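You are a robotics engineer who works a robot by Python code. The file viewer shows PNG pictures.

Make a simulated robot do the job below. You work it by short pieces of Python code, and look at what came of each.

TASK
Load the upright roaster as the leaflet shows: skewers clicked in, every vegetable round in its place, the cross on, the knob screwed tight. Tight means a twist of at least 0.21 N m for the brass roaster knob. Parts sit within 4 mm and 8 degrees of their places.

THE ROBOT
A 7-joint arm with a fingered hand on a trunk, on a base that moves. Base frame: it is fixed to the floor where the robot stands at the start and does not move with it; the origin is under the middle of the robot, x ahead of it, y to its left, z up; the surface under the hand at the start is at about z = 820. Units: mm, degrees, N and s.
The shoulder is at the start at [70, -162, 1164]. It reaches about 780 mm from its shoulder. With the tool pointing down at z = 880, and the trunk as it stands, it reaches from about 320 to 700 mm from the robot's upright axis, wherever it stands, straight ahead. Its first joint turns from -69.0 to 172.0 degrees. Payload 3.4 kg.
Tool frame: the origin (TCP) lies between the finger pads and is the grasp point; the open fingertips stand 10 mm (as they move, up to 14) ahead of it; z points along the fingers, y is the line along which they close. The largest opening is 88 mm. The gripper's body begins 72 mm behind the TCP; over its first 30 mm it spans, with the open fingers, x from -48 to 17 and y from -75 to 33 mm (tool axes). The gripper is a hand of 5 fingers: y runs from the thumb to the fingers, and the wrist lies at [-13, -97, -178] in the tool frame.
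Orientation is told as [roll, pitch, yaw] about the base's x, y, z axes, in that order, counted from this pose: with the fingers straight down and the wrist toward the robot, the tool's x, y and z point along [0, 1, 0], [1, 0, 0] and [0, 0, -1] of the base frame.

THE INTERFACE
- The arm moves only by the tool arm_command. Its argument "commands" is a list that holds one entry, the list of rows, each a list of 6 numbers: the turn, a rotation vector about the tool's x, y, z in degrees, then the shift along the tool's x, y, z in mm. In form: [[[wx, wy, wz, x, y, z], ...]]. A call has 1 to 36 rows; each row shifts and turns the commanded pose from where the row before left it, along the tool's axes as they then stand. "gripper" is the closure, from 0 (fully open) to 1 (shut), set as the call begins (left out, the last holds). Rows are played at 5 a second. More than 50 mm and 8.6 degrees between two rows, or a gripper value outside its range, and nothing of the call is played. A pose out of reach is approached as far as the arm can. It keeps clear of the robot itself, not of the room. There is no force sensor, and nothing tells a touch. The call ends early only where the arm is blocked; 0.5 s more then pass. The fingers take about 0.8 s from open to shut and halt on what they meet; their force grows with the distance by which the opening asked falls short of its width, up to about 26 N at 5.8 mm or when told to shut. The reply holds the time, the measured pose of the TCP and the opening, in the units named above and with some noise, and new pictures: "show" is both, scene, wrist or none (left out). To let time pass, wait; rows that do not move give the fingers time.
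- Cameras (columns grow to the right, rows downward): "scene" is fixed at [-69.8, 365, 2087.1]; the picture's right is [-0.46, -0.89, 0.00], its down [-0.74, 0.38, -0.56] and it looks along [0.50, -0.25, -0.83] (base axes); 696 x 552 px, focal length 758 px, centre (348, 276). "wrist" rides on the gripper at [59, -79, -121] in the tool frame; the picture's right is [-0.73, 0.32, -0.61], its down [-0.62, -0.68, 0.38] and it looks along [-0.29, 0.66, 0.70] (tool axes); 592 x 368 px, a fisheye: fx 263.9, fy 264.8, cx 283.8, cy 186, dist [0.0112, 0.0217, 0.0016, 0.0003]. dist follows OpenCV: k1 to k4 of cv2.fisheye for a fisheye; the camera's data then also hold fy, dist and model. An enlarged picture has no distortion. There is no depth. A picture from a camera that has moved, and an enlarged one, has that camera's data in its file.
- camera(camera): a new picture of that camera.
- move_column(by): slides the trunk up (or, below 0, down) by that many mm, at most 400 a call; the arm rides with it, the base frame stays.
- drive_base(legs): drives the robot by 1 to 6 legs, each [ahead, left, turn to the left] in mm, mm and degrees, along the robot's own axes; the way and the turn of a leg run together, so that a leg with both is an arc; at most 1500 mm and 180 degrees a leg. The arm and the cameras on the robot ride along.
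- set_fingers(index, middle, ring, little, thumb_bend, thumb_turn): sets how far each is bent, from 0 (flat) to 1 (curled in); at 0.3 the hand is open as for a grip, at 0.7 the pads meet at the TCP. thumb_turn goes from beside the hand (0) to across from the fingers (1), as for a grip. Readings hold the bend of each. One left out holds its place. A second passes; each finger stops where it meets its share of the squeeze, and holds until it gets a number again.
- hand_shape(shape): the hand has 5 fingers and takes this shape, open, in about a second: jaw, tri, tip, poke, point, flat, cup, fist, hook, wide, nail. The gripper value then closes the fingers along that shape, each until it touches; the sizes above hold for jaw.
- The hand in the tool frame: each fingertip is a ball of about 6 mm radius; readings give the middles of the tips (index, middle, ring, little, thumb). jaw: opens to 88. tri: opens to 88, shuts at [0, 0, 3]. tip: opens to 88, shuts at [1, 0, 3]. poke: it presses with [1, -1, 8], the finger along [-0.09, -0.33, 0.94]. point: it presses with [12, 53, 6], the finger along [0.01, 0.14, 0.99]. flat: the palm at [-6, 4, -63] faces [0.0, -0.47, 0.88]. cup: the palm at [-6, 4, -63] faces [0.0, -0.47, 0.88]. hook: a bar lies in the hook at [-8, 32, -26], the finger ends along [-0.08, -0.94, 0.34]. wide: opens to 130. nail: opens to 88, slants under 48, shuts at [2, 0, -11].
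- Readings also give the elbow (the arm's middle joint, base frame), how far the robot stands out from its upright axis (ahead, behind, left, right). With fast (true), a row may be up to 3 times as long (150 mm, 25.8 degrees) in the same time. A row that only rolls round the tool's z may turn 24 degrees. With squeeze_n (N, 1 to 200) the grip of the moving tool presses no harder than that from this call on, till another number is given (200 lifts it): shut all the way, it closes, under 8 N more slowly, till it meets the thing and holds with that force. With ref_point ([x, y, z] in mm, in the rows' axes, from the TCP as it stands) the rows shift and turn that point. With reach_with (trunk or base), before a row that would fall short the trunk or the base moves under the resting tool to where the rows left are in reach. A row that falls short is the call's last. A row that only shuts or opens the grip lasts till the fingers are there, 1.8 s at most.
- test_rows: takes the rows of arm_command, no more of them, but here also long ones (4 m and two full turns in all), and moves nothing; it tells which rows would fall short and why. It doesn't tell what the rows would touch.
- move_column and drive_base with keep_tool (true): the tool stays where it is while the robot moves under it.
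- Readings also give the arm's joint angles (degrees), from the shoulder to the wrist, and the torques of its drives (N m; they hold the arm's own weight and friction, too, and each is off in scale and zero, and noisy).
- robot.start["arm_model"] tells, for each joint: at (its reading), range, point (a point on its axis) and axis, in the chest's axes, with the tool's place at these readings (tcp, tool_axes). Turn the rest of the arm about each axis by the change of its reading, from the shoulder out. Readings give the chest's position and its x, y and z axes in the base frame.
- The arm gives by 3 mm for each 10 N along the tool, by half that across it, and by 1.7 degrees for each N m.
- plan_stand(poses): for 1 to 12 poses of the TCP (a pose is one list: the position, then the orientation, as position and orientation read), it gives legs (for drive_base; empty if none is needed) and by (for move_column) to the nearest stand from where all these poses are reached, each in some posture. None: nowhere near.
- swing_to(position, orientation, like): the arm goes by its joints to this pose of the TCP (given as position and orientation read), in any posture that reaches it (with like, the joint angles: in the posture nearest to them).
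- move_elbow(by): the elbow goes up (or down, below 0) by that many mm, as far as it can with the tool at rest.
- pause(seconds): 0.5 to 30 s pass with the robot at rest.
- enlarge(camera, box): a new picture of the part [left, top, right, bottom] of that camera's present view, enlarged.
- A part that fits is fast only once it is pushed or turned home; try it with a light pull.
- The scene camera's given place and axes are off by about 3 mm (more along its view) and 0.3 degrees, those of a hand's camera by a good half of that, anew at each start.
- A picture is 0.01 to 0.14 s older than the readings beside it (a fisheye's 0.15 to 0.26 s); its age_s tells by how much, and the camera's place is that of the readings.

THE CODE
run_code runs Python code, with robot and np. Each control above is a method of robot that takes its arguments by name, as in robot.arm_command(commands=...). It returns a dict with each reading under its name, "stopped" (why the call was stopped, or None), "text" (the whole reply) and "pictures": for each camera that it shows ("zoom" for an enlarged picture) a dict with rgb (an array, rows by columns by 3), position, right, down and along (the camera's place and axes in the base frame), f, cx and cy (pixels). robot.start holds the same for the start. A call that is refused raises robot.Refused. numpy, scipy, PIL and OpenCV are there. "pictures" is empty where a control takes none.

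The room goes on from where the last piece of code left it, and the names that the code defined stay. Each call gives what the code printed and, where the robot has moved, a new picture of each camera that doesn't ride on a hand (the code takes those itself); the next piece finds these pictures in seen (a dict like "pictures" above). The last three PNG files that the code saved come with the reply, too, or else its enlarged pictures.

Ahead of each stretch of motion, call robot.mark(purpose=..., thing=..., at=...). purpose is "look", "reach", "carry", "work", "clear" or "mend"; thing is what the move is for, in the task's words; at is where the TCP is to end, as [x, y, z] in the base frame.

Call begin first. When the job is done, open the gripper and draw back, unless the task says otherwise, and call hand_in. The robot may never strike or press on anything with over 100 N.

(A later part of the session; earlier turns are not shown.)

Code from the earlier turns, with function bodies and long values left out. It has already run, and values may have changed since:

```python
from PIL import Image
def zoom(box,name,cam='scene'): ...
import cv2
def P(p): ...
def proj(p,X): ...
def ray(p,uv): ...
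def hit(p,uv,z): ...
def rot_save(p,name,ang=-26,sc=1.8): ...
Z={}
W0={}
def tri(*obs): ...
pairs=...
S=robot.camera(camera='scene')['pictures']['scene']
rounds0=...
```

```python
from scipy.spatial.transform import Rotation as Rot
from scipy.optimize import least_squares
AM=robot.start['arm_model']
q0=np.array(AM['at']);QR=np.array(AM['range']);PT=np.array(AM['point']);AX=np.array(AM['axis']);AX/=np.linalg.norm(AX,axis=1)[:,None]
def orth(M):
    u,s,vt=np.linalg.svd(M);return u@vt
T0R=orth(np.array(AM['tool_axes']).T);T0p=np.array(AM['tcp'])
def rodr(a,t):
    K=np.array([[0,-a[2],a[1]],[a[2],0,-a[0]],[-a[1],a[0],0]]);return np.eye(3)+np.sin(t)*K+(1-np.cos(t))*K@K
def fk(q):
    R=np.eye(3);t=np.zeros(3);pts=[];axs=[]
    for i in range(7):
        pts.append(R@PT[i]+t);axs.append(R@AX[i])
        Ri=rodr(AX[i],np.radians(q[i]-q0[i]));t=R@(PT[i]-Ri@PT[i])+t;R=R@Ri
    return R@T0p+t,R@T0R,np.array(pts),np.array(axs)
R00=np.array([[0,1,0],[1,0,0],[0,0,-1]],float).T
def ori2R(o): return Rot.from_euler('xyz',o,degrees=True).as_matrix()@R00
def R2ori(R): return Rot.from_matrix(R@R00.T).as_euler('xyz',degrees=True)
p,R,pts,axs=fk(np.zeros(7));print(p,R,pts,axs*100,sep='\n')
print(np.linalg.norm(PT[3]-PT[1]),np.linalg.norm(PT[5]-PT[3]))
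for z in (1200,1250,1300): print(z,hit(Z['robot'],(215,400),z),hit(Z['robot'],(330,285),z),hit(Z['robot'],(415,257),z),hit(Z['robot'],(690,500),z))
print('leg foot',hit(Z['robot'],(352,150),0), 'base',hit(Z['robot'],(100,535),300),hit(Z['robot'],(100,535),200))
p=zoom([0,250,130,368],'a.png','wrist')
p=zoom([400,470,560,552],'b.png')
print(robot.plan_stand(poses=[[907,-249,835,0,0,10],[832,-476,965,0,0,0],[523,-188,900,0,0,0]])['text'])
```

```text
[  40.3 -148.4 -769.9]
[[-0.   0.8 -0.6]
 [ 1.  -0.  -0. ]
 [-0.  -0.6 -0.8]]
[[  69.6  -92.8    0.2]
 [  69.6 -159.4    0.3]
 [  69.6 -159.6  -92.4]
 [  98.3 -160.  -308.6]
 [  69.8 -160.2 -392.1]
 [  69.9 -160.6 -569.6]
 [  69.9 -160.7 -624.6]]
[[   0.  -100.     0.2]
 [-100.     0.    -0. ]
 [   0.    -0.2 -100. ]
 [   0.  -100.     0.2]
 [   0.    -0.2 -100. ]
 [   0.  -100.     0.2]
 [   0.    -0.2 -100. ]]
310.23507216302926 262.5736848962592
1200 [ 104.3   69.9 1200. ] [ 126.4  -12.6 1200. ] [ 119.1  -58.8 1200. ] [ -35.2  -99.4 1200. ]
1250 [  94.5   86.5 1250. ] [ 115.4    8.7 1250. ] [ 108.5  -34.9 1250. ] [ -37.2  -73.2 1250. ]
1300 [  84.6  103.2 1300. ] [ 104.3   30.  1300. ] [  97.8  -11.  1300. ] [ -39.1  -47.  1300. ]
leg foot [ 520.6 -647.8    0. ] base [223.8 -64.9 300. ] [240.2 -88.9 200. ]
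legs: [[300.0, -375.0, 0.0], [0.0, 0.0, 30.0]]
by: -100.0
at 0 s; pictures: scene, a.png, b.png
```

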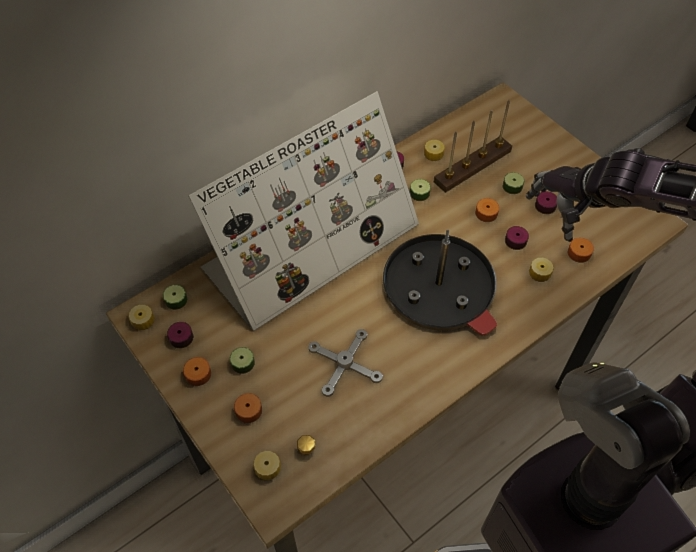

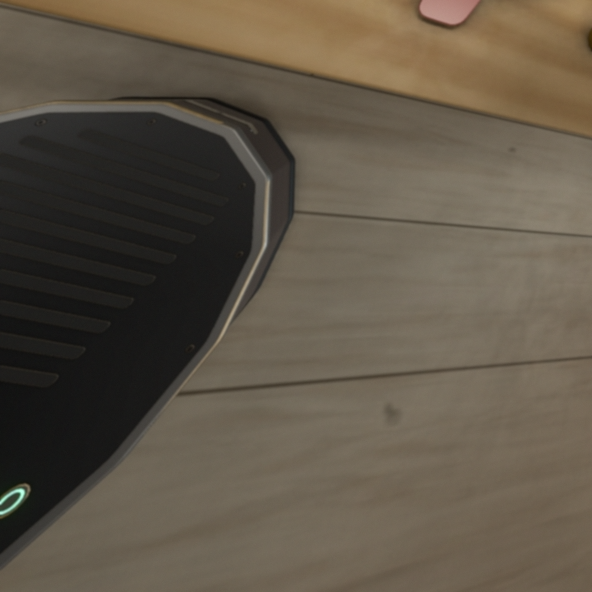

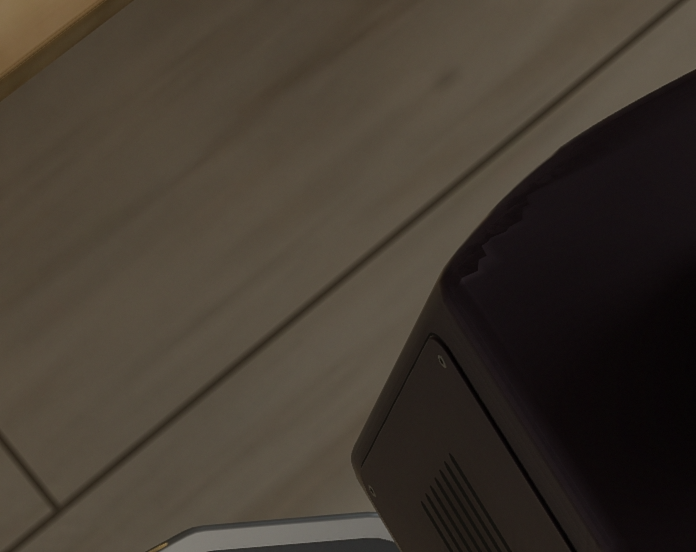

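```python
robot.mark(purpose='reach',thing='skewer',at=[806,-330,960])
r=robot.hand_shape(shape='tri');print(r['text'])
Z['hand']=zoom([515,140,640,250],'a.png')
W1=zoom([190,90,450,350],'b.png','wrist')
```

```text
time: 0.9
position: [472.4, -277.4, 1121.1]
orientation: [0.1, -0.2, 0.0]
grip_width: 86.4
shape: tri
bend: [0.31, 0.3, 0.92, 0.92, 0.3, 0.97]
fingertips: [[7.4, 48.9, 2.0], [-7.5, 50.3, 3.1], [-21.9, -6.9, -42.3], [-30.7, -6.8, -47.6], [0.8, -50.6, 1.2]]
joint angles: [-11.3, 134.5, 10.4, 114.8, 104.2, -38.3, 41.8]
joint torques: [7.05, 7.11, 4.17, -3.1, -0.13, 0.38, -0.02]
elbow: [141.3, -375.5, 1375.9]
trunk travel left (down, up): [-650.0, 290.0]
robot x, y, heading: [0.0, -0.7, 0.3]
stands out: [537.0, 261.0, 261.0, 456.0]
chest position: [0.9, -2.0, 1163.2]
chest axes: [[1.0, 0.0, -0.0003], [0.0, 1.0, 0.002], [0.0003, -0.002, 1.0]]
at 1 s; pictures: scene, a.png, b.png
```

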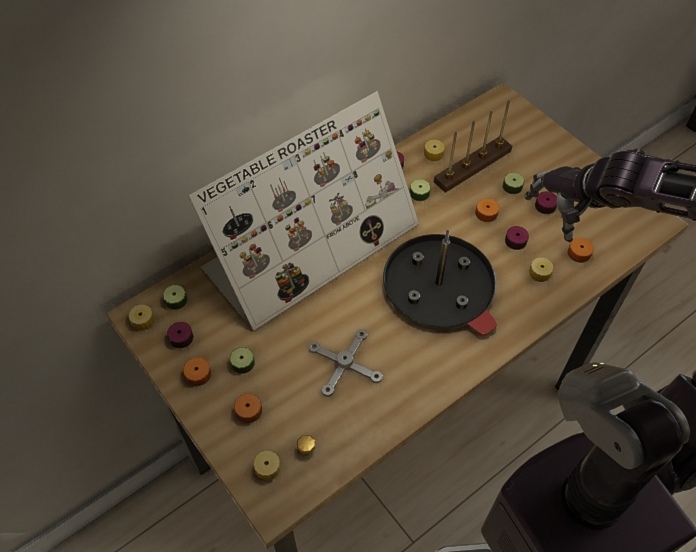

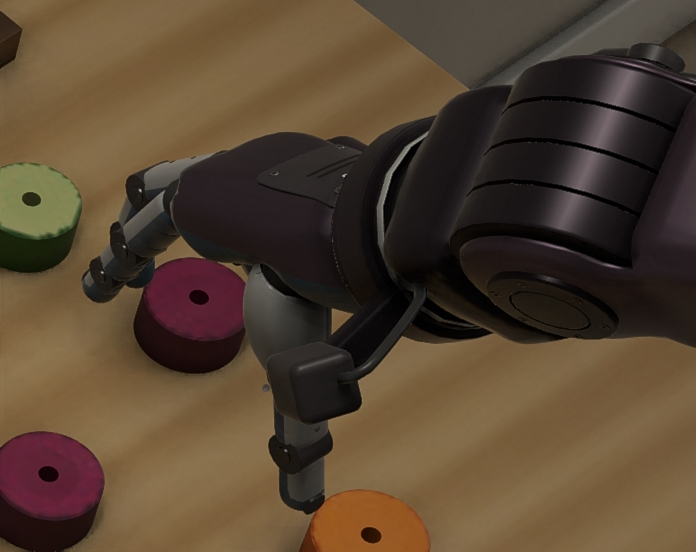

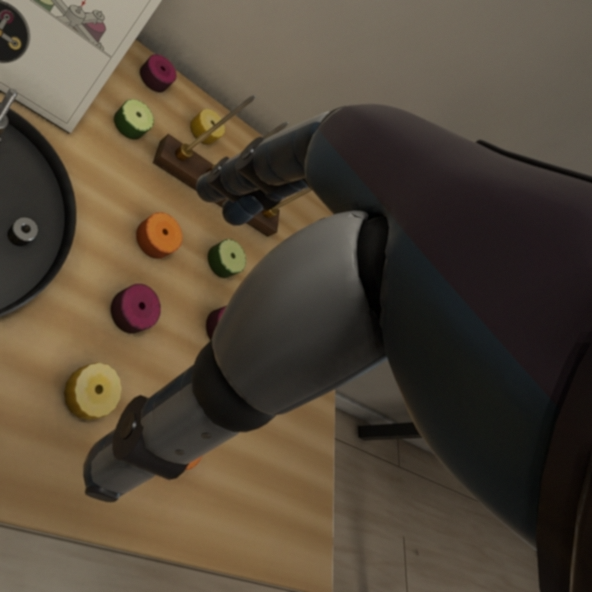

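```python
ST=r
def pose(r): return np.array(r['position'],float),ori2R(r['orientation'])
tp,tR=pose(r)
def overlay(p,pts,name,lines=(),sc=2,prj=None):
    prj=prj or proj
    im=cv2.resize(np.ascontiguousarray(p['rgb']),None,fx=sc,fy=sc,interpolation=cv2.INTER_CUBIC)
    im=np.clip(255*(im/255.)**0.7,0,255).astype(np.uint8)
    for L in lines:
        uv=(prj(p,np.array(L))+0.5)*sc-0.5
        cv2.polylines(im,[np.round(uv*8).astype(np.int32)],False,(0,255,255),1,cv2.LINE_AA,3)
    for k,X in (pts.items() if isinstance(pts,dict) else enumerate(pts)):
        uv=(prj(p,np.array(X))+0.5)*sc-0.5
        cv2.drawMarker(im,tuple(int(round(a)) for a in uv),(255,0,0),cv2.MARKER_CROSS,9,1)
        if isinstance(pts,dict): cv2.putText(im,str(k),(int(uv[0])+5,int(uv[1])-5),0,0.45,(255,255,0),1)
    Image.fromarray(im).save(name)
def circ(c,rad,R=np.eye(3),n=48):
    a=np.linspace(0,2*np.pi,n);return np.array(c)+(np.stack([np.cos(a),np.sin(a),0*a],1)*rad)@R.T
pts={str(z):tp+tR@[0,0,z] for z in (0,-20,-40,-50,-60,-70,20,60,110)}
for n,f in zip('imrlt',r['fingertips']): pts[n]=tp+tR@np.array(f)
overlay(W1,pts,'a.png',[circ(tp+tR@[0,0,-4],22,tR)])
pts['cam']=tp+tR@[59,-79,-121];pts['wr']=tp+tR@[-13,-97,-178]
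overlay(Z['hand'],pts,'b.png')
```

```text
at 1 s; pictures: a.png, b.png
```

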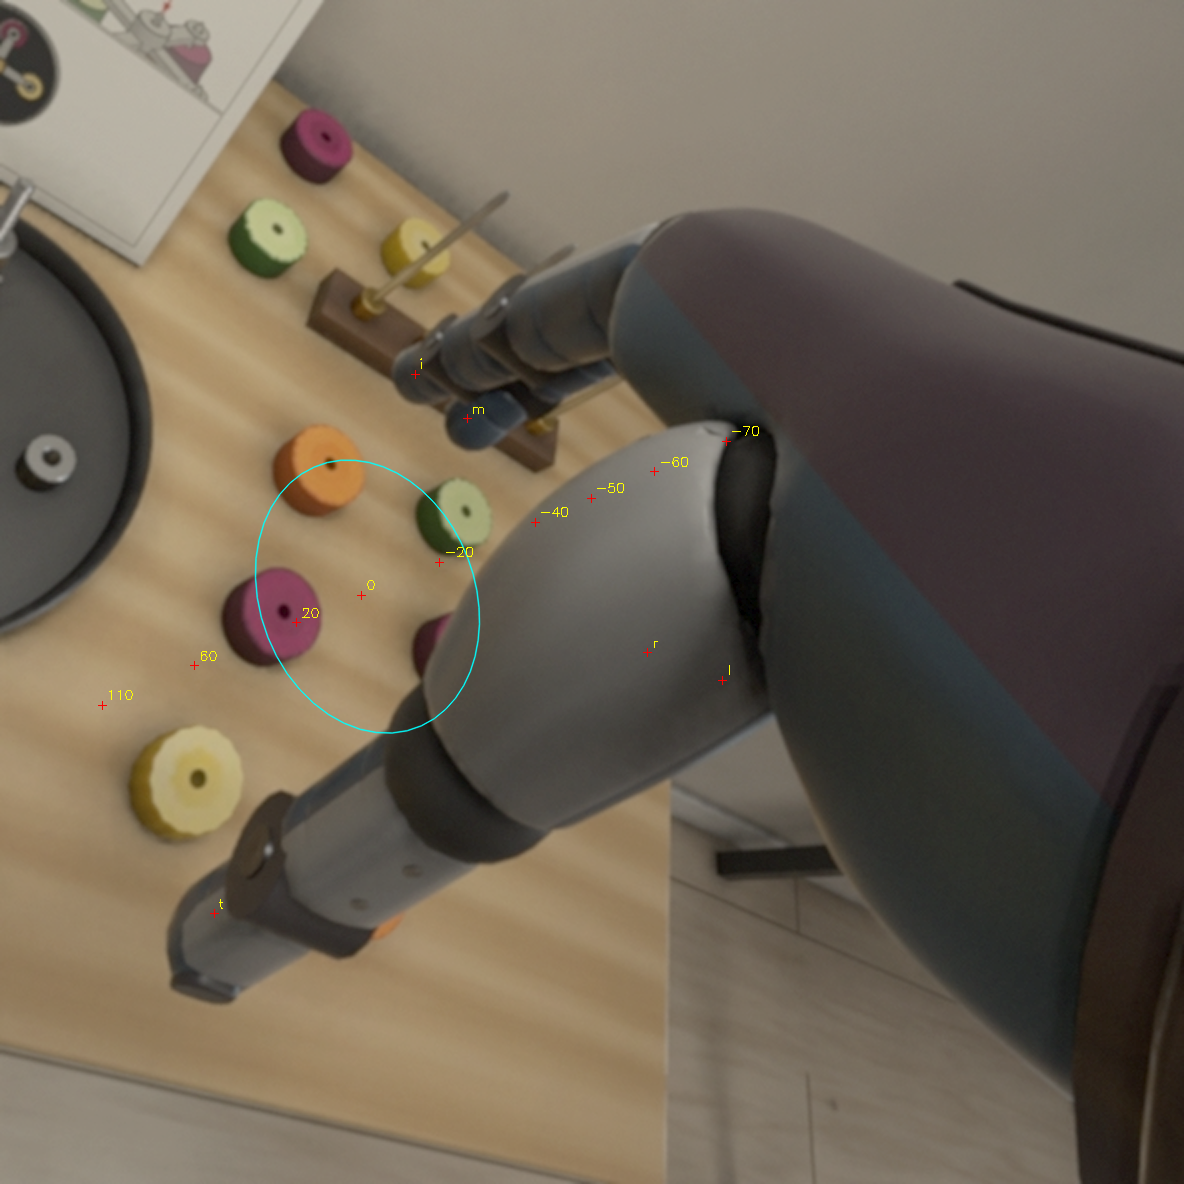

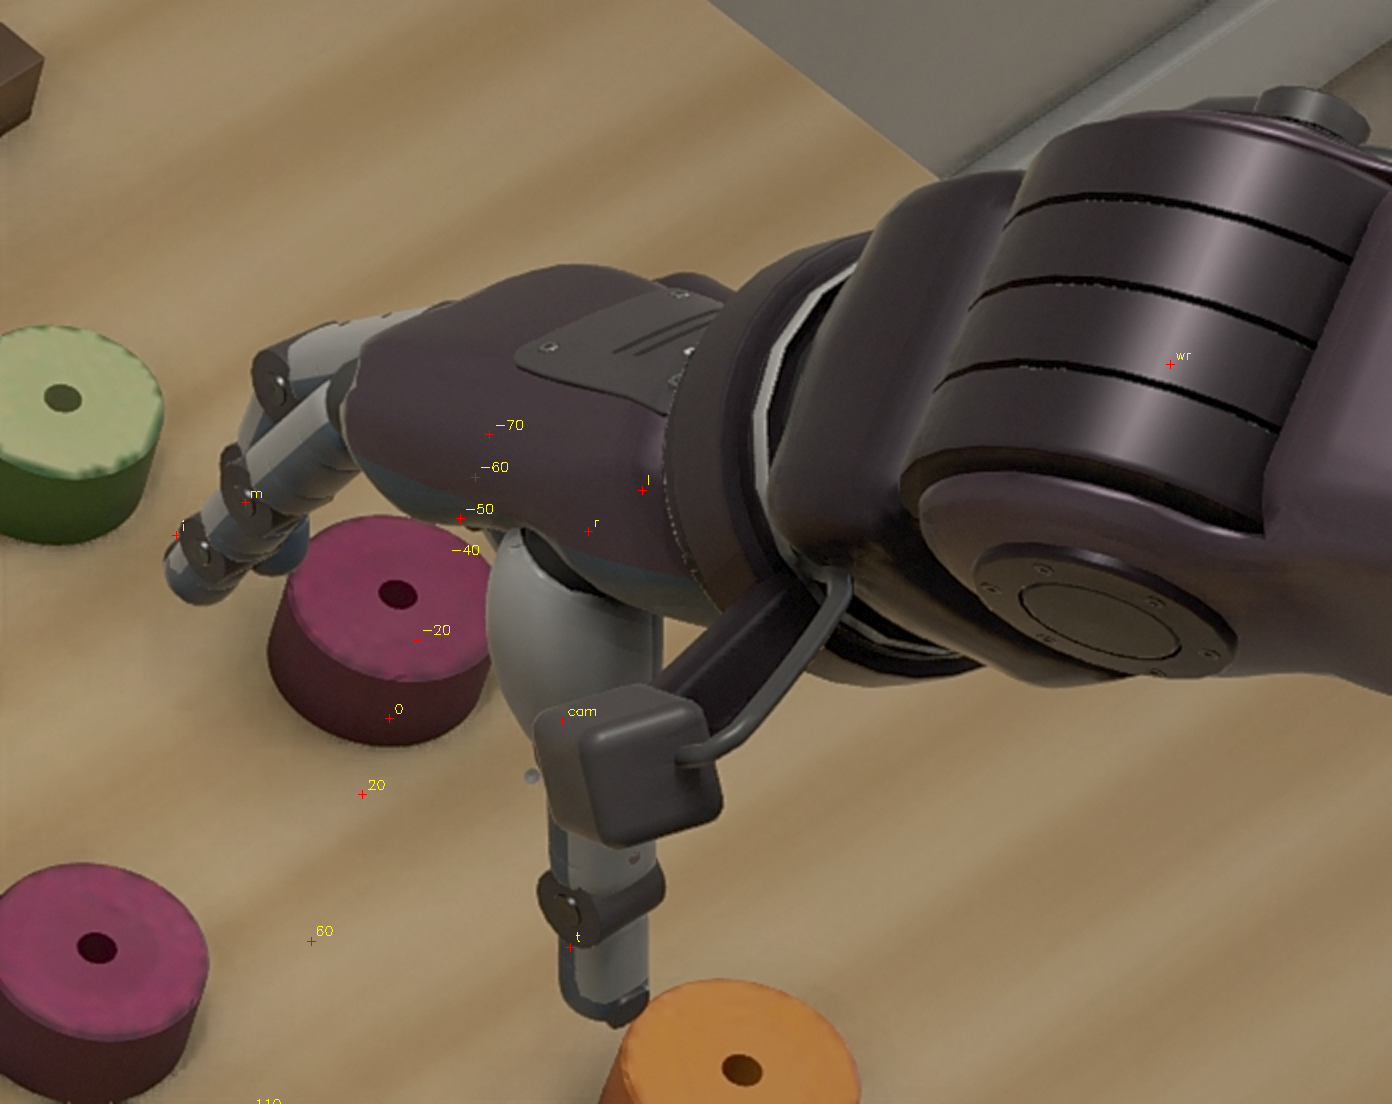

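```python
TA=np.radians(10.4);RT=rodr([0,0,1],TA)
def t2b(u,v,z): return RT@np.array([u,v,z],float)
def b2t(p): return RT.T@np.array(p,float)
def Ryaw(yaw): return ori2R([0,0,yaw])
pz,Rz0,ptz,_=fk(np.zeros(7))
SH=np.array([69.6,-159.4,0.3]);E0=np.array([28.6,0,-309.]);F0=np.array([-28.4,0,-261.]);WT=Rz0.T@(ptz[5]-pz)
def ik_all(p,R,sw=np.radians(np.arange(-20,151,5))):
    # chest frame; swivel 0 = elbow down, 90 = elbow out right, 180 = up
    W=p+R@WT-SH;d=np.linalg.norm(W);a=np.linalg.norm(E0);b=np.linalg.norm(F0)
    if d>a+b-1 or d<100: return None
    g=np.arccos((d*d-a*a-b*b)/(2*a*b));q4=g+np.arctan2(28.6,309)+np.arctan2(28.4,261)
    R4=rodr([0,-1,0],q4);w0=E0+R4@F0
    n=W/d;dn=np.array([0,0,-1.])-n*(-n[2]);dn/=np.linalg.norm(dn);rt=np.cross(dn,n)
    n0=w0/d;e0=E0-n0*(E0@n0);e0/=np.linalg.norm(e0);B0=np.stack([n0,e0,np.cross(n0,e0)],1)
    e=np.cos(sw)[:,None]*dn+np.sin(sw)[:,None]*rt
    B=np.stack([np.tile(n,(len(sw),1)),e,np.cross(n,e)],2);R3=B@B0.T
    q123=-Rot.from_matrix(R3).as_euler('YXZ',degrees=True)
    alt=np.stack([(q123[:,0]+360)%360-180,180-q123[:,1],(q123[:,2]+360)%360-180],1)
    Rw=np.transpose(R3@R4,(0,2,1))@R@Rz0.T
    w=-Rot.from_matrix(Rw).as_euler('ZYZ',degrees=True) # q6 negative branch
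    w2=np.stack([(w[:,0]+360)%360-180,-w[:,1],(w[:,2]+360)%360-180],1)
    out=[]
    for A in (q123,alt):
        for ww in (w,w2): out.append(np.concatenate([A,np.full((len(sw),1),np.degrees(q4)),ww],1))
    return np.array(out),SH+R3@E0,d
def margin(q): return np.minimum(q-QR[:,0],QR[:,1]-q).min(-1)
o,el,d=ik_all(T0p,T0R)
i=np.argmin(np.linalg.norm(el-PT[3],axis=1));print(i*5-20,el[i],o[:,i],q0,d)
print(o[2,::3])
for k,(z,uv) in rounds0.items(): print(k,b2t(hit(Z[z],uv,844)))
```

```text
130 [ 140.1 -371.8  215.3] [[ 169.    44.3 -170.6  114.7  105.4  -37.2   41.1]
 [ 169.    44.3 -170.6  114.7  -74.6   37.2 -138.9]
 [ -11.   135.7    9.4  114.7  105.4  -37.2   41.1]
 [ -11.   135.7    9.4  114.7  -74.6   37.2 -138.9]] [-11.3 134.6  10.4 114.7 104.3 -38.4  41.7] 357.7962361291508
[[-115.6  175.3 -157.3  114.7  -10.3 -141.3  -30.5]
 [-119.3  164.3 -166.1  114.7   13.2 -141.    -8.9]
 [-121.4  152.8 -174.9  114.7   33.8 -135.5    9.6]
 [-121.5  141.2  175.7  114.7   49.3 -126.6   23. ]
 [-118.6  129.7  164.2  114.7   60.6 -115.5   32. ]
 [-110.3  119.1  147.8  114.7   69.3 -103.3   38. ]
 [ -90.4  110.9  120.2  114.7   76.4  -90.5   42. ]
 [ -56.3  108.9   78.5  114.7   82.8  -77.2   44.5]
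 [ -28.8  114.7   43.4  114.7   89.1  -63.8   45.5]
 [ -16.   124.5   22.7  114.7   96.1  -50.4   44.7]
 [ -11.   135.7    9.4  114.7  105.4  -37.2   41.1]
 [  -9.9  147.3   -0.8  114.7  120.9  -24.7   30.8]]
Y1 [831.9 230.  844. ]
G1 [832.4 155.8 844. ]
P1 [752.9 191.  844. ]
O1 [666.9 205.2 844. ]
G2 [636.  127.5 844. ]
O2 [549.1 171.5 844. ]
Y2 [441. 204. 844.]
Y3 [ 816.8 -502.9  844. ]
G3 [ 747.8 -402.   844. ]
O3 [ 619.2 -478.8  844. ]
G4 [ 639.1 -575.4  844. ]
P3 [ 556.1 -593.2  844. ]
P4 [ 528.2 -476.6  844. ]
Y4 [ 441.5 -458.9  844. ]
O4 [ 427.  -557.9  844. ]
at 1 s; pictures: none, as the robot has not moved
```

```python
SW=np.radians(np.arange(40,161,10))
def score(stand,pt,psi):
    u,v,h,zc=stand;Rb=rodr([0,0,1],np.radians(h))
    p=Rb.T@(np.array(pt,float)-[u,v,zc]);R=Rb.T@Ryaw(psi)
    a=ik_all(p,R,SW)
    if a is None: return -99
    o,el,d=a;m=np.maximum(margin(o[2]),margin(o[0]))
    return min(m.max(),(571-d)*0.8)
RC=np.array([547.,-278]);SK={'S':RC+[-65,0],'N':RC+[65,0],'W':RC+[0,65],'E':RC+[0,-65]}
RD={k:b2t(hit(Z[z],uv,844))[:2] for k,(z,uv) in rounds0.items()};RD['P2']=np.array([847.,-409])
def best(stand,xy,zs,psis):
    s=[min(score(stand,[*xy,z],ps) for z in zs) for ps in psis];i=int(np.argmax(s));return round(s[i]),psis[i]
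def report(stand,names):
    print(stand)
    print('  ',{k:[round(min(score(stand,[*SK[k],z],ps) for z in (945,1030))) for ps in (-30,0,30,60,90)] for k in SK})
    print('  ',{k:best(stand,RD[k],(840,900),[-45,-30,-15,0,15,30,45,60,75] if k not in('P2','G3') else [15,30]) for k in names})
    print('  ',[[round(min(score(stand,[734,v,z],ps) for z in (960,1020))) for ps in (0,30,60)] for v in (-469,-619)])
Rn=['P2','Y3','G3','O3','G4','P3','P4','Y4','O4']
for st in [(130,-400,0,1164),(160,-400,0,1164),(160,-300,0,1164),(130,-450,20,1164),(130,-450,20,1100),(130,-350,20,1164),(130,-250,20,1164),(130,-450,20,1220),(150,-480,20,1220)]: report(st,Rn)
```

```text
(130, -400, 0, 1164)
   {'S': [2, 8, 16, 18, 27], 'N': [6, 18, 29, 36, 34], 'W': [-2, 6, 18, 28, 30], 'E': [10, 17, 19, 24, 36]}
   {'P2': (-99, 15), 'Y3': (23, 0), 'G3': (38, 30), 'O3': (39, 75), 'G4': (41, 45), 'P3': (35, 75), 'P4': (22, 75), 'Y4': (2, -45), 'O4': (3, 75)}
   [[24, 34, 33], [27, 32, 23]]
(160, -400, 0, 1164)
   {'S': [0, 6, 12, 13, 21], 'N': [6, 16, 28, 36, 37], 'W': [-4, 5, 16, 27, 30], 'E': [9, 16, 13, 17, 28]}
   {'P2': (10, 15), 'Y3': (37, 15), 'G3': (36, 30), 'O3': (37, 75), 'G4': (40, 60), 'P3': (27, 75), 'P4': (15, 75), 'Y4': (-2, -45), 'O4': (-2, 75)}
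   [[23, 33, 32], [24, 33, 26]]
(160, -300, 0, 1164)
   {'S': [3, 0, -4, 1, 11], 'N': [12, 18, 23, 30, 36], 'W': [7, 16, 17, 21, 31], 'E': [9, 3, 3, 11, 23]}
   {'P2': (19, 15), 'Y3': (37, 15), 'G3': (40, 30), 'O3': (35, 60), 'G4': (41, 45), 'P3': (34, 60), 'P4': (20, 75), 'Y4': (1, 75), 'O4': (11, 75)}
   [[26, 32, 28], [28, 30, 14]]
(130, -450, 20, 1164)
   {'S': [8, 13, 12, 12, 20], 'N': [7, 14, 24, 32, 34], 'W': [4, 15, 21, 32, 39], 'E': [7, 10, 11, 15, 25]}
   {'P2': (22, 15), 'Y3': (41, 30), 'G3': (34, 30), 'O3': (32, 75), 'G4': (36, 75), 'P3': (21, 75), 'P4': (10, 75), 'Y4': (-2, -45), 'O4': (-7, 75)}
   [[15, 27, 32], [23, 30, 22]]
(130, -450, 20, 1100)
   {'S': [8, 16, 12, 12, 19], 'N': [7, 15, 22, 31, 32], 'W': [4, 14, 24, 31, 34], 'E': [10, 15, 10, 14, 25]}
   {'P2': (33, 15), 'Y3': (35, 30), 'G3': (29, 30), 'O3': (29, 75), 'G4': (31, 60), 'P3': (19, 75), 'P4': (7, 75), 'Y4': (-5, -45), 'O4': (-11, 75)}
   [[12, 23, 26], [24, 31, 22]]
(130, -350, 20, 1164)
   {'S': [0, 0, -5, -2, 8], 'N': [7, 11, 20, 26, 31], 'W': [9, 13, 16, 19, 28], 'E': [4, 1, 0, 7, 18]}
   {'P2': (34, 15), 'Y3': (42, 30), 'G3': (38, 30), 'O3': (35, 75), 'G4': (43, 60), 'P3': (32, 75), 'P4': (14, 75), 'Y4': (-5, 75), 'O4': (5, 75)}
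   [[18, 26, 28], [35, 37, 20]]
(130, -250, 20, 1164)
   {'S': [-8, -15, -15, -8, 3], 'N': [3, 9, 13, 22, 27], 'W': [6, 4, 3, 9, 20], 'E': [-3, -7, -2, 8, 20]}
   {'P2': (31, 15), 'Y3': (38, 0), 'G3': (42, 30), 'O3': (35, 60), 'G4': (45, 30), 'P3': (32, 45), 'P4': (25, 75), 'Y4': (7, 75), 'O4': (21, 75)}
   [[30, 31, 23], [38, 29, 3]]
(130, -450, 20, 1220)
   {'S': [6, 11, 11, 11, 19], 'N': [8, 13, 21, 33, 36], 'W': [6, 12, 19, 31, 37], 'E': [8, 7, 10, 14, 24]}
   {'P2': (8, 15), 'Y3': (40, 15), 'G3': (38, 30), 'O3': (36, 75), 'G4': (40, 75), 'P3': (26, 75), 'P4': (15, 75), 'Y4': (-1, 75), 'O4': (-1, 75)}
   [[18, 31, 37], [23, 29, 30]]
(150, -480, 20, 1220)
   {'S': [3, 8, 13, 14, 20], 'N': [8, 13, 22, 34, 37], 'W': [0, 9, 19, 30, 37], 'E': [8, 9, 12, 14, 23]}
   {'P2': (16, 15), 'Y3': (45, 30), 'G3': (35, 30), 'O3': (32, 75), 'G4': (38, 75), 'P3': (20, 75), 'P4': (12, 75), 'Y4': (0, -45), 'O4': (-6, 75)}
   [[16, 28, 38], [21, 28, 32]]
at 1 s; pictures: none, as the robot has not moved
```

```python
RD['knob']=b2t([396.8,206.3,0])[:2];RD['cross']=b2t([515,71,0])[:2]
Ln=['Y4','O4','P4','Y2','O2','G2','O1','P1','G1','Y1','knob','cross']
print(RD['knob'],RD['cross'])
for st in [(100,-440,20,1164),(110,-440,20,1164),(100,-400,10,1164),(100,-440,25,1164)]: report(st,Rn)
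for st in [(130,150,0,1164),(150,200,0,1164),(130,100,20,1164),(130,200,10,1164),(130,50,10,1164),(100,0,20,1164),(60,0,0,1164),(150,300,0,1164)]: report(st,Ln)
```

```text
[427.5 131.3] [519.4 -23.1]
(100, -440, 20, 1164)
   {'S': [11, 13, 14, 16, 24], 'N': [9, 14, 23, 34, 34], 'W': [6, 15, 21, 32, 38], 'E': [8, 11, 15, 20, 31]}
   {'P2': (1, 15), 'Y3': (34, 15), 'G3': (36, 30), 'O3': (40, 75), 'G4': (41, 60), 'P3': (29, 75), 'P4': (17, 75), 'Y4': (-1, -45), 'O4': (-1, 75)}
   [[18, 29, 30], [25, 27, 22]]
(110, -440, 20, 1164)
   {'S': [11, 12, 13, 14, 22], 'N': [8, 14, 23, 34, 34], 'W': [6, 16, 20, 31, 38], 'E': [8, 9, 13, 18, 29]}
   {'P2': (9, 15), 'Y3': (37, 15), 'G3': (36, 30), 'O3': (37, 75), 'G4': (39, 60), 'P3': (27, 75), 'P4': (15, 75), 'Y4': (-1, -45), 'O4': (-3, 75)}
   [[18, 29, 31], [25, 29, 23]]
(100, -400, 10, 1164)
   {'S': [8, 15, 14, 17, 26], 'N': [11, 17, 26, 37, 34], 'W': [5, 14, 24, 34, 39], 'E': [10, 14, 18, 24, 32]}
   {'P2': (-99, 15), 'Y3': (21, 0), 'G3': (39, 30), 'O3': (39, 60), 'G4': (43, 45), 'P3': (33, 75), 'P4': (23, 75), 'Y4': (3, 75), 'O4': (5, 75)}
   [[22, 30, 30], [24, 32, 20]]
(100, -440, 25, 1164)
   {'S': [11, 12, 11, 12, 20], 'N': [5, 13, 21, 31, 31], 'W': [6, 13, 20, 31, 36], 'E': [5, 9, 12, 17, 28]}
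   {'P2': (11, 15), 'Y3': (37, 15), 'G3': (36, 30), 'O3': (37, 75), 'G4': (40, 60), 'P3': (28, 75), 'P4': (15, 75), 'Y4': (-3, -45), 'O4': (-2, 75)}
   [[18, 29, 30], [27, 30, 21]]
(130, 150, 0, 1164)
   {'S': [16, 25, 32, 14, 0], 'N': [28, 34, 31, 8, -18], 'W': [17, 23, 35, 22, 4], 'E': [32, 38, 24, 2, -23]}
   {'Y4': (40, -45), 'O4': (31, -45), 'P4': (47, -45), 'Y2': (8, 75), 'O2': (29, 75), 'G2': (42, 60), 'O1': (41, 60), 'P1': (36, 30), 'G1': (-99, -45), 'Y1': (-99, -45), 'knob': (2, -45), 'cross': (24, 75)}
   [[-99, -99, -99], [-99, -99, -99]]
(150, 200, 0, 1164)
   {'S': [23, 31, 26, 9, -7], 'N': [31, 39, 25, 0, -99], 'W': [21, 28, 34, 15, -1], 'E': [36, 36, 16, -9, -99]}
   {'Y4': (41, -45), 'O4': (-99, -45), 'P4': (30, -45), 'Y2': (0, -45), 'O2': (22, 75), 'G2': (40, 75), 'O1': (42, 60), 'P1': (42, 45), 'G1': (20, 0), 'Y1': (6, 15), 'knob': (-4, -45), 'cross': (25, 75)}
   [[-99, -99, -99], [-99, -99, -99]]
(130, 100, 20, 1164)
   {'S': [6, 9, 12, 16, 5], 'N': [24, 30, 30, 13, -4], 'W': [5, 12, 23, 24, 9], 'E': [20, 20, 22, 8, -9]}
   {'Y4': (22, -15), 'O4': (22, -45), 'P4': (30, -30), 'Y2': (1, 75), 'O2': (19, 75), 'G2': (37, 75), 'O1': (43, 75), 'P1': (42, 60), 'G1': (30, 15), 'Y1': (11, 15), 'knob': (4, -45), 'cross': (12, 75)}
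   [[-99, -99, -99], [-99, -99, -99]]
(130, 200, 10, 1164)
   {'S': [21, 23, 24, 6, -9], 'N': [31, 38, 23, -2, -99], 'W': [22, 30, 32, 13, -3], 'E': [31, 33, 14, -15, -99]}
   {'Y4': (34, -45), 'O4': (-99, -45), 'P4': (22, -45), 'Y2': (4, -45), 'O2': (20, 75), 'G2': (40, 75), 'O1': (43, 60), 'P1': (42, 45), 'G1': (27, 0), 'Y1': (14, 15), 'knob': (-6, 75), 'cross': (25, 75)}
   [[-99, -99, -99], [-99, -99, -99]]
(130, 50, 10, 1164)
   {'S': [-2, 5, 16, 24, 12], 'N': [23, 28, 38, 22, 3], 'W': [3, 6, 16, 28, 14], 'E': [19, 26, 31, 16, 1]}
   {'Y4': (26, 15), 'O4': (29, -30), 'P4': (38, -45), 'Y2': (15, 75), 'O2': (31, 75), 'G2': (42, 75), 'O1': (41, 60), 'P1': (34, 30), 'G1': (-99, -45), 'Y1': (-99, -45), 'knob': (2, 75), 'cross': (14, 75)}
   [[5, -99, -99], [-99, -99, -99]]
(100, 0, 20, 1164)
   {'S': [-5, 0, 11, 23, 12], 'N': [21, 25, 34, 25, 7], 'W': [2, 4, 13, 25, 18], 'E': [15, 22, 27, 20, 3]}
   {'Y4': (22, 15), 'O4': (24, -15), 'P4': (31, -45), 'Y2': (21, 75), 'O2': (36, 75), 'G2': (43, 75), 'O1': (41, 75), 'P1': (22, 30), 'G1': (-99, -45), 'Y1': (-99, -45), 'knob': (7, 75), 'cross': (15, 75)}
   [[17, -99, -99], [-99, -99, -99]]
(60, 0, 0, 1164)
   {'S': [10, 13, 22, 27, 12], 'N': [15, 25, 32, 21, -2], 'W': [11, 19, 27, 28, 14], 'E': [22, 29, 32, 19, 0]}
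   {'Y4': (44, 15), 'O4': (46, -15), 'P4': (43, 0), 'Y2': (27, 75), 'O2': (29, 60), 'G2': (28, 45), 'O1': (0, 30), 'P1': (-99, -45), 'G1': (-99, -45), 'Y1': (-99, -45), 'knob': (29, 75), 'cross': (38, 75)}
   [[-99, -99, -99], [-99, -99, -99]]
(150, 300, 0, 1164)
   {'S': [31, 33, 11, -13, -99], 'N': [32, 30, -99, -99, -99], 'W': [34, 37, 22, -1, -26], 'E': [38, 18, -99, -99, -99]}
   {'Y4': (-99, -45), 'O4': (-99, -45), 'P4': (-99, -45), 'Y2': (-1, 75), 'O2': (23, 75), 'G2': (41, 60), 'O1': (42, 60), 'P1': (42, 45), 'G1': (28, 0), 'Y1': (24, 0), 'knob': (1, 75), 'cross': (34, 60)}
   [[-99, -99, -99], [-99, -99, -99]]
at 1 s; pictures: none, as the robot has not moved
```

```python
from scipy import ndimage as ndi
def fproj(p,X):
    c=P(p);v=(np.array(X,float)-c['pos'])@c['R'].T
    rr=np.hypot(v[...,0],v[...,1])+1e-9;th=np.arctan2(rr,v[...,2]);k=p['dist']
    td=th*(1+k[0]*th**2+k[1]*th**4+k[2]*th**6+k[3]*th**8)
    return np.stack([p['cx']+p['f']*td*v[...,0]/rr,p['cy']+p['fy']*td*v[...,1]/rr],-1)
CAL={'wrist':np.zeros(6),'scene':np.zeros(6)}   # corrections in camera frame: mm, deg
BASE={0:np.zeros(3)};STAND=0;STANDC={0:np.zeros(2)}
def corr_pose(pos,Rc,cal,base=None,bc=None):
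    # Rc rows=axes
    pos2=pos+Rc.T@cal[:3];R2=(Rc.T@Rot.from_rotvec(np.radians(cal[3:])).as_matrix()).T
    if base is not None:
        Rb=rodr([0,0,1],np.radians(base[2]));c=np.array([*bc,0.])
        pos2=Rb@(pos2-c)+c+[base[0],base[1],0];R2=R2@Rb.T
    return pos2,R2
def fix(p,cam):
    c=P(p);q=dict(p)
    pos,R=corr_pose(c['pos'],orth(c['R']),CAL[cam],*( (BASE[STAND],STANDC[STAND]) if cam=='wrist' else ()))
    q['position']=pos;q['right'],q['down'],q['along']=R;q['raw']=(c['pos'],orth(c['R']));q['cam']=cam
    return q
def shot(cam): return fix(robot.camera(camera=cam)['pictures'][cam],cam)
def zat(full,X,half=None):
    cam=full['cam']
    if cam=='wrist':
        uv=fproj(full,X);h=half or 45
        if not(8<uv[0]<584 and 8<uv[1]<360): return None
        cx=np.clip(uv[0],h,592-h);cy=np.clip(uv[1],h,368-h);box=[cx-h,cy-h,cx+h,cy+h]
    else:
        uv=proj(full,X);h=half or 40
        if not(0<uv[0]<696 and 0<uv[1]<552): return None
        cx=np.clip(uv[0],h*1.26,696-h*1.26);cy=np.clip(uv[1],h,552-h);box=[cx-h*1.26,cy-h,cx+h*1.26,cy+h]
    return fix(robot.enlarge(camera=cam,box=[int(round(b)) for b in box])['pictures']['zoom'],cam)
def ringfit(p,X,rings,search=10,R=np.eye(3),sig=1.0):
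    # rings: list of (radius,dz,weight); returns pixel of X after the best 2D shift
    im=np.sqrt(p['rgb'].astype(np.float32)/255.)
    gx=np.stack([ndi.gaussian_filter(im[...,c],sig,order=(0,1)) for c in range(3)],-1);gy=np.stack([ndi.gaussian_filter(im[...,c],sig,order=(1,0)) for c in range(3)],-1)
    U=[];N=[];Wt=[]
    for rad,dz,wt in rings:
        uv=proj(p,circ(np.array(X)+R@[0,0,dz],rad,R,61));t=np.roll(uv[:-1],-1,0)-np.roll(uv[:-1],1,0);t/=np.linalg.norm(t,axis=1)[:,None]
        U.append(uv[:-1]);N.append(np.stack([t[:,1],-t[:,0]],1));Wt.append(np.full(60,wt))
    U=np.concatenate(U);N=np.concatenate(N);Wt=np.concatenate(Wt);c0=proj(p,X)
    ppm=p['f']/((np.array(X)-p['position'])@p['along'])
    def sc(sh,s=1.):
        uv=(c0+(U-c0)*s)[None]+sh[:,None];mx=uv[...,0].astype(np.float32);my=uv[...,1].astype(np.float32)
        g=cv2.remap(gx,mx,my,cv2.INTER_LINEAR)*N[None,:,0,None]+cv2.remap(gy,mx,my,cv2.INTER_LINEAR)*N[None,:,1,None]
        return (np.linalg.norm(g,axis=-1)**0.6*Wt).sum(1)/Wt.sum()
    s=search*ppm;st=max(1.0,s/60);g=np.arange(-s,s+.1,st);sh=np.stack(np.meshgrid(g,g),-1).reshape(-1,2)
    v=sc(sh);b=sh[np.argmax(v)]
    g=np.arange(-2.5,2.6,0.2);sh=b+np.stack(np.meshgrid(g,g),-1).reshape(-1,2);bb=(-1,)
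    for s in np.arange(0.92,1.081,0.01):
        v=sc(sh,s);i=np.argmax(v)
        if v[i]>bb[0]: bb=(v[i],sh[i],s)
    return c0+bb[1],bb[0],bb[2],c0+(U-c0)*bb[2]+bb[1]
def tile(p,uv,pts,label,size=230,halfpx=None):
    h=halfpx or max(30,int(np.abs(pts-uv).max()*1.35));s=size/(2*h)
    M=np.array([[s,0,size/2-s*uv[0]],[0,s,size/2-s*uv[1]]]);im=cv2.warpAffine(np.ascontiguousarray(p['rgb']),M,(size,size),flags=cv2.INTER_CUBIC)
    im=np.clip(255*(im/255.)**0.7,0,255).astype(np.uint8)
    for q in pts[::3]:
        a=M@[q[0],q[1],1];cv2.circle(im,(int(a[0]*8),int(a[1]*8)),6,(0,255,255),-1,cv2.LINE_AA,3)
    cv2.drawMarker(im,(size//2,size//2),(255,0,0),cv2.MARKER_CROSS,7,1);cv2.putText(im,label,(3,14),0,0.45,(255,255,0),1)
    return im
def montage(ts,name,n=6):
    if not ts: return
    n=min(n,len(ts));ts=ts+[np.zeros_like(ts[0])]*(-len(ts)%n)
    Image.fromarray(np.concatenate([np.concatenate(ts[i:i+n],1) for i in range(0,len(ts),n)],0)).save(name)
LM={k:hit(Z[z],uv,844) for k,(z,uv) in rounds0.items()};LM['P2']=np.array([907.,-249,844])
for k,uv in zip('SWNE',[(450.5,368),(229.5,344.5),(246,166),(459.5,189)]): LM['s'+k]=hit(Z['roaster'],uv,843)
for i,uv in enumerate([(449,116),(159,192),(242,457),(542,375)]): LM['c%d'%i]=hit(Z['cross'],uv,828)
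for i,uv in enumerate([(232,413),(317,361),(401,310),(483,259)]): LM['k%d'%(i+1)]=hit(Z['rack'],uv,856)
RG={'Y':[(3.9,0,1)],'G':[(3.9,0,1)],'P':[(3.9,0,1)],'O':[(3.9,0,1)],'s':[(3.9,0,1),(9.8,0,1)],'c':[(4.1,0,1),(9.8,0,1)],'k':[(8.8,0,1)]}
OBS=[];STOP=[0]
def measure(cam,names,name='a.png',search=8):
    full=shot(cam);ts=[];out={}
    for k in names:
        p=zat(full,LM[k])
        if p is None: continue
        uv,v,s,pts=ringfit(p,LM[k],RG[k[0]],search)
        out[k]=dict(lm=k,cam=cam,raw=p['raw'],n=np.array([(uv[0]-p['cx'])/p['f'],(uv[1]-p['cy'])/p['f']]),stop=STOP[0],stand=STAND,v=v,s=s,d=hit(p,uv,LM[k][2])-LM[k])
        ts.append(tile(p,uv,pts,'%s %.3f %.2f'%(k,v,s),190))
    montage(ts,name,7);return out
ms=measure('scene',[k for k in LM if k!='P2'],'a.png',3)
mw=measure('wrist',['P2','Y3','G3','O3','G4','P4','Y4','sS','sW','sE','k1','c0','c1','c3'],'b.png',16)
for k in mw: print(k,mw[k]['d'])
```

```text
P2 [12.2 -2.9  0. ]
Y3 [12.8 -2.7  0. ]
G3 [11.9 -1.7  0. ]
O3 [10.1 -1.8  0. ]
G4 [10.4 -3.1  0. ]
P4 [ 9.3 -1.6  0. ]
Y4 [ 8.1 -1.5  0. ]
sS [8.  0.7 0. ]
sW [8.6 1.3 0. ]
sE [ 8.9 -0.4  0. ]
k1 [11.2 -3.2  0. ]
c0 [8.7 1.5 0. ]
c1 [9.2 2.7 0. ]
c3 [7.9 2.  0. ]
at 1 s; pictures: a.png, b.png
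```

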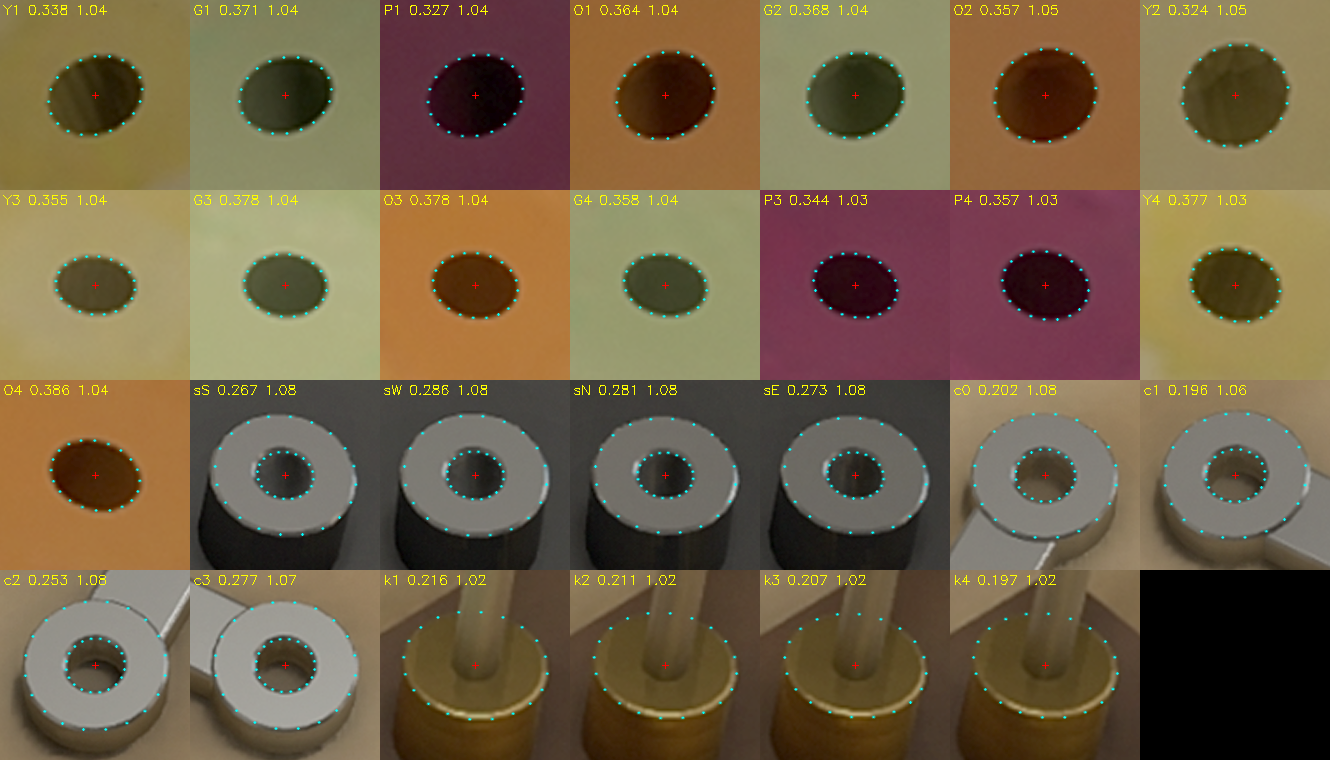

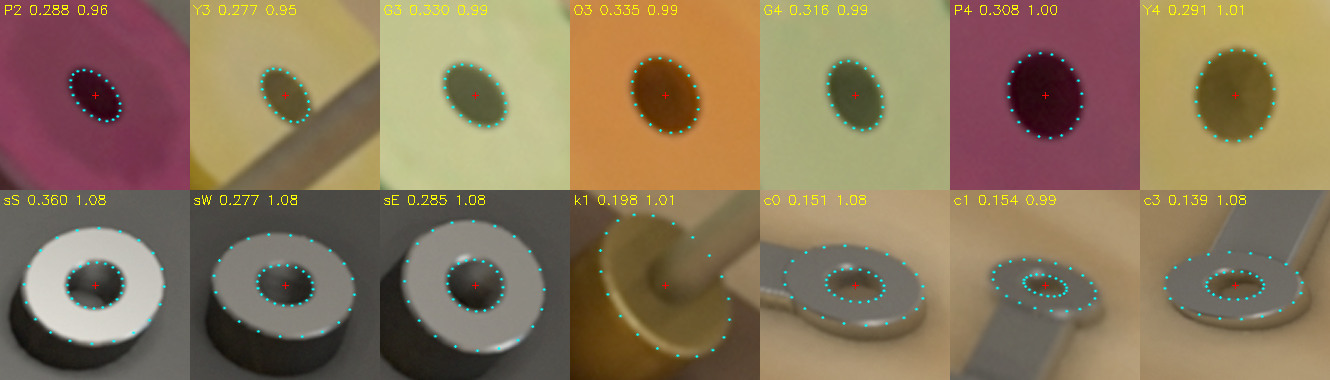

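```python
RG={'Y':[(4.0,0,1)],'G':[(4.0,0,1)],'P':[(4.0,0,1)],'O':[(4.0,0,1)],'s':[(4.4,0,0.6),(10.8,0,1)],'c':[(4.9,0,1),(10.7,0,1)],'k':[(8.9,0,1)]}
ms=measure('scene',[k for k in LM if k!='P2'],'a.png',3)
mw=measure('wrist',['P2','Y3','G3','O3','G4','P4','Y4','sS','sW','sE','k1','c0','c3'],'b.png',16)
OBS+=list(ms.values())+list(mw.values())
print({k:round(v['s'],2) for k,v in ms.items()})
r=robot.camera(camera='wrist');print(r['text'])
tp,tR=pose(ST);c=P(r['pictures']['wrist']);print(tR.T@(c['pos']-tp),(c['R']@tR).round(4).tolist())
MOUNT=[(tR.T@(c['pos']-tp),c['R']@tR)]
robot.mark(purpose='reach',thing='skewer',at=[750,-410,1121])
r=robot.drive_base(legs=[[88,-452,30]]);ST=r;print(r['text'])
w=robot.camera(camera='wrist')['pictures']['wrist'];Image.fromarray(w['rgb']).resize((1184,736),Image.LANCZOS).save('c.png')
```

```text
{'Y1': np.float64(1.01), 'G1': np.float64(1.01), 'P1': np.float64(1.02), 'O1': np.float64(1.02), 'G2': np.float64(1.01), 'O2': np.float64(1.02), 'Y2': np.float64(1.02), 'Y3': np.float64(1.01), 'G3': np.float64(1.01), 'O3': np.float64(1.01), 'G4': np.float64(1.01), 'P3': np.float64(1.01), 'P4': np.float64(1.01), 'Y4': np.float64(1.01), 'O4': np.float64(1.01), 'sS': np.float64(1.0), 'sW': np.float64(1.01), 'sN': np.float64(1.01), 'sE': np.float64(1.01), 'c0': np.float64(0.96), 'c1': np.float64(0.97), 'c2': np.float64(0.97), 'c3': np.float64(0.97), 'k1': np.float64(1.01), 'k2': np.float64(1.01), 'k3': np.float64(1.01), 'k4': np.float64(1.01)}
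taken
[  58.8  -77.7 -122.1] [[-0.7265, 0.3236, -0.6061], [-0.6224, -0.6836, 0.3811], [-0.291, 0.6543, 0.6981]]
time: 4.3
position: [745.4, -406.0, 1122.6]
orientation: [0.2, -0.1, 30.2]
grip_width: 86.4
shape: tri
bend: [0.31, 0.3, 0.95, 0.96, 0.3, 0.97]
fingertips: [[7.4, 48.9, 2.0], [-7.5, 50.3, 3.1], [-21.4, -6.4, -45.4], [-31.5, -7.6, -50.6], [0.8, -50.6, 1.2]]
joint angles: [-11.3, 134.5, 10.4, 114.7, 104.3, -38.4, 41.6]
joint torques: [7.14, 7.41, 4.11, -3.03, -0.13, 0.37, 0.04]
elbow: [507.0, -660.5, 1373.9]
trunk travel left (down, up): [-650.0, 290.0]
robot x, y, heading: [198.8, -405.1, 30.2]
stands out: [537.0, 261.0, 261.0, 457.0]
chest position: [199.7, -405.4, 1162.8]
chest axes: [[0.8643, 0.5029, -0.0003], [-0.5029, 0.8643, 0.0023], [0.0015, -0.0018, 1.0]]
at 4 s; pictures: scene, a.png, b.png, c.png
```

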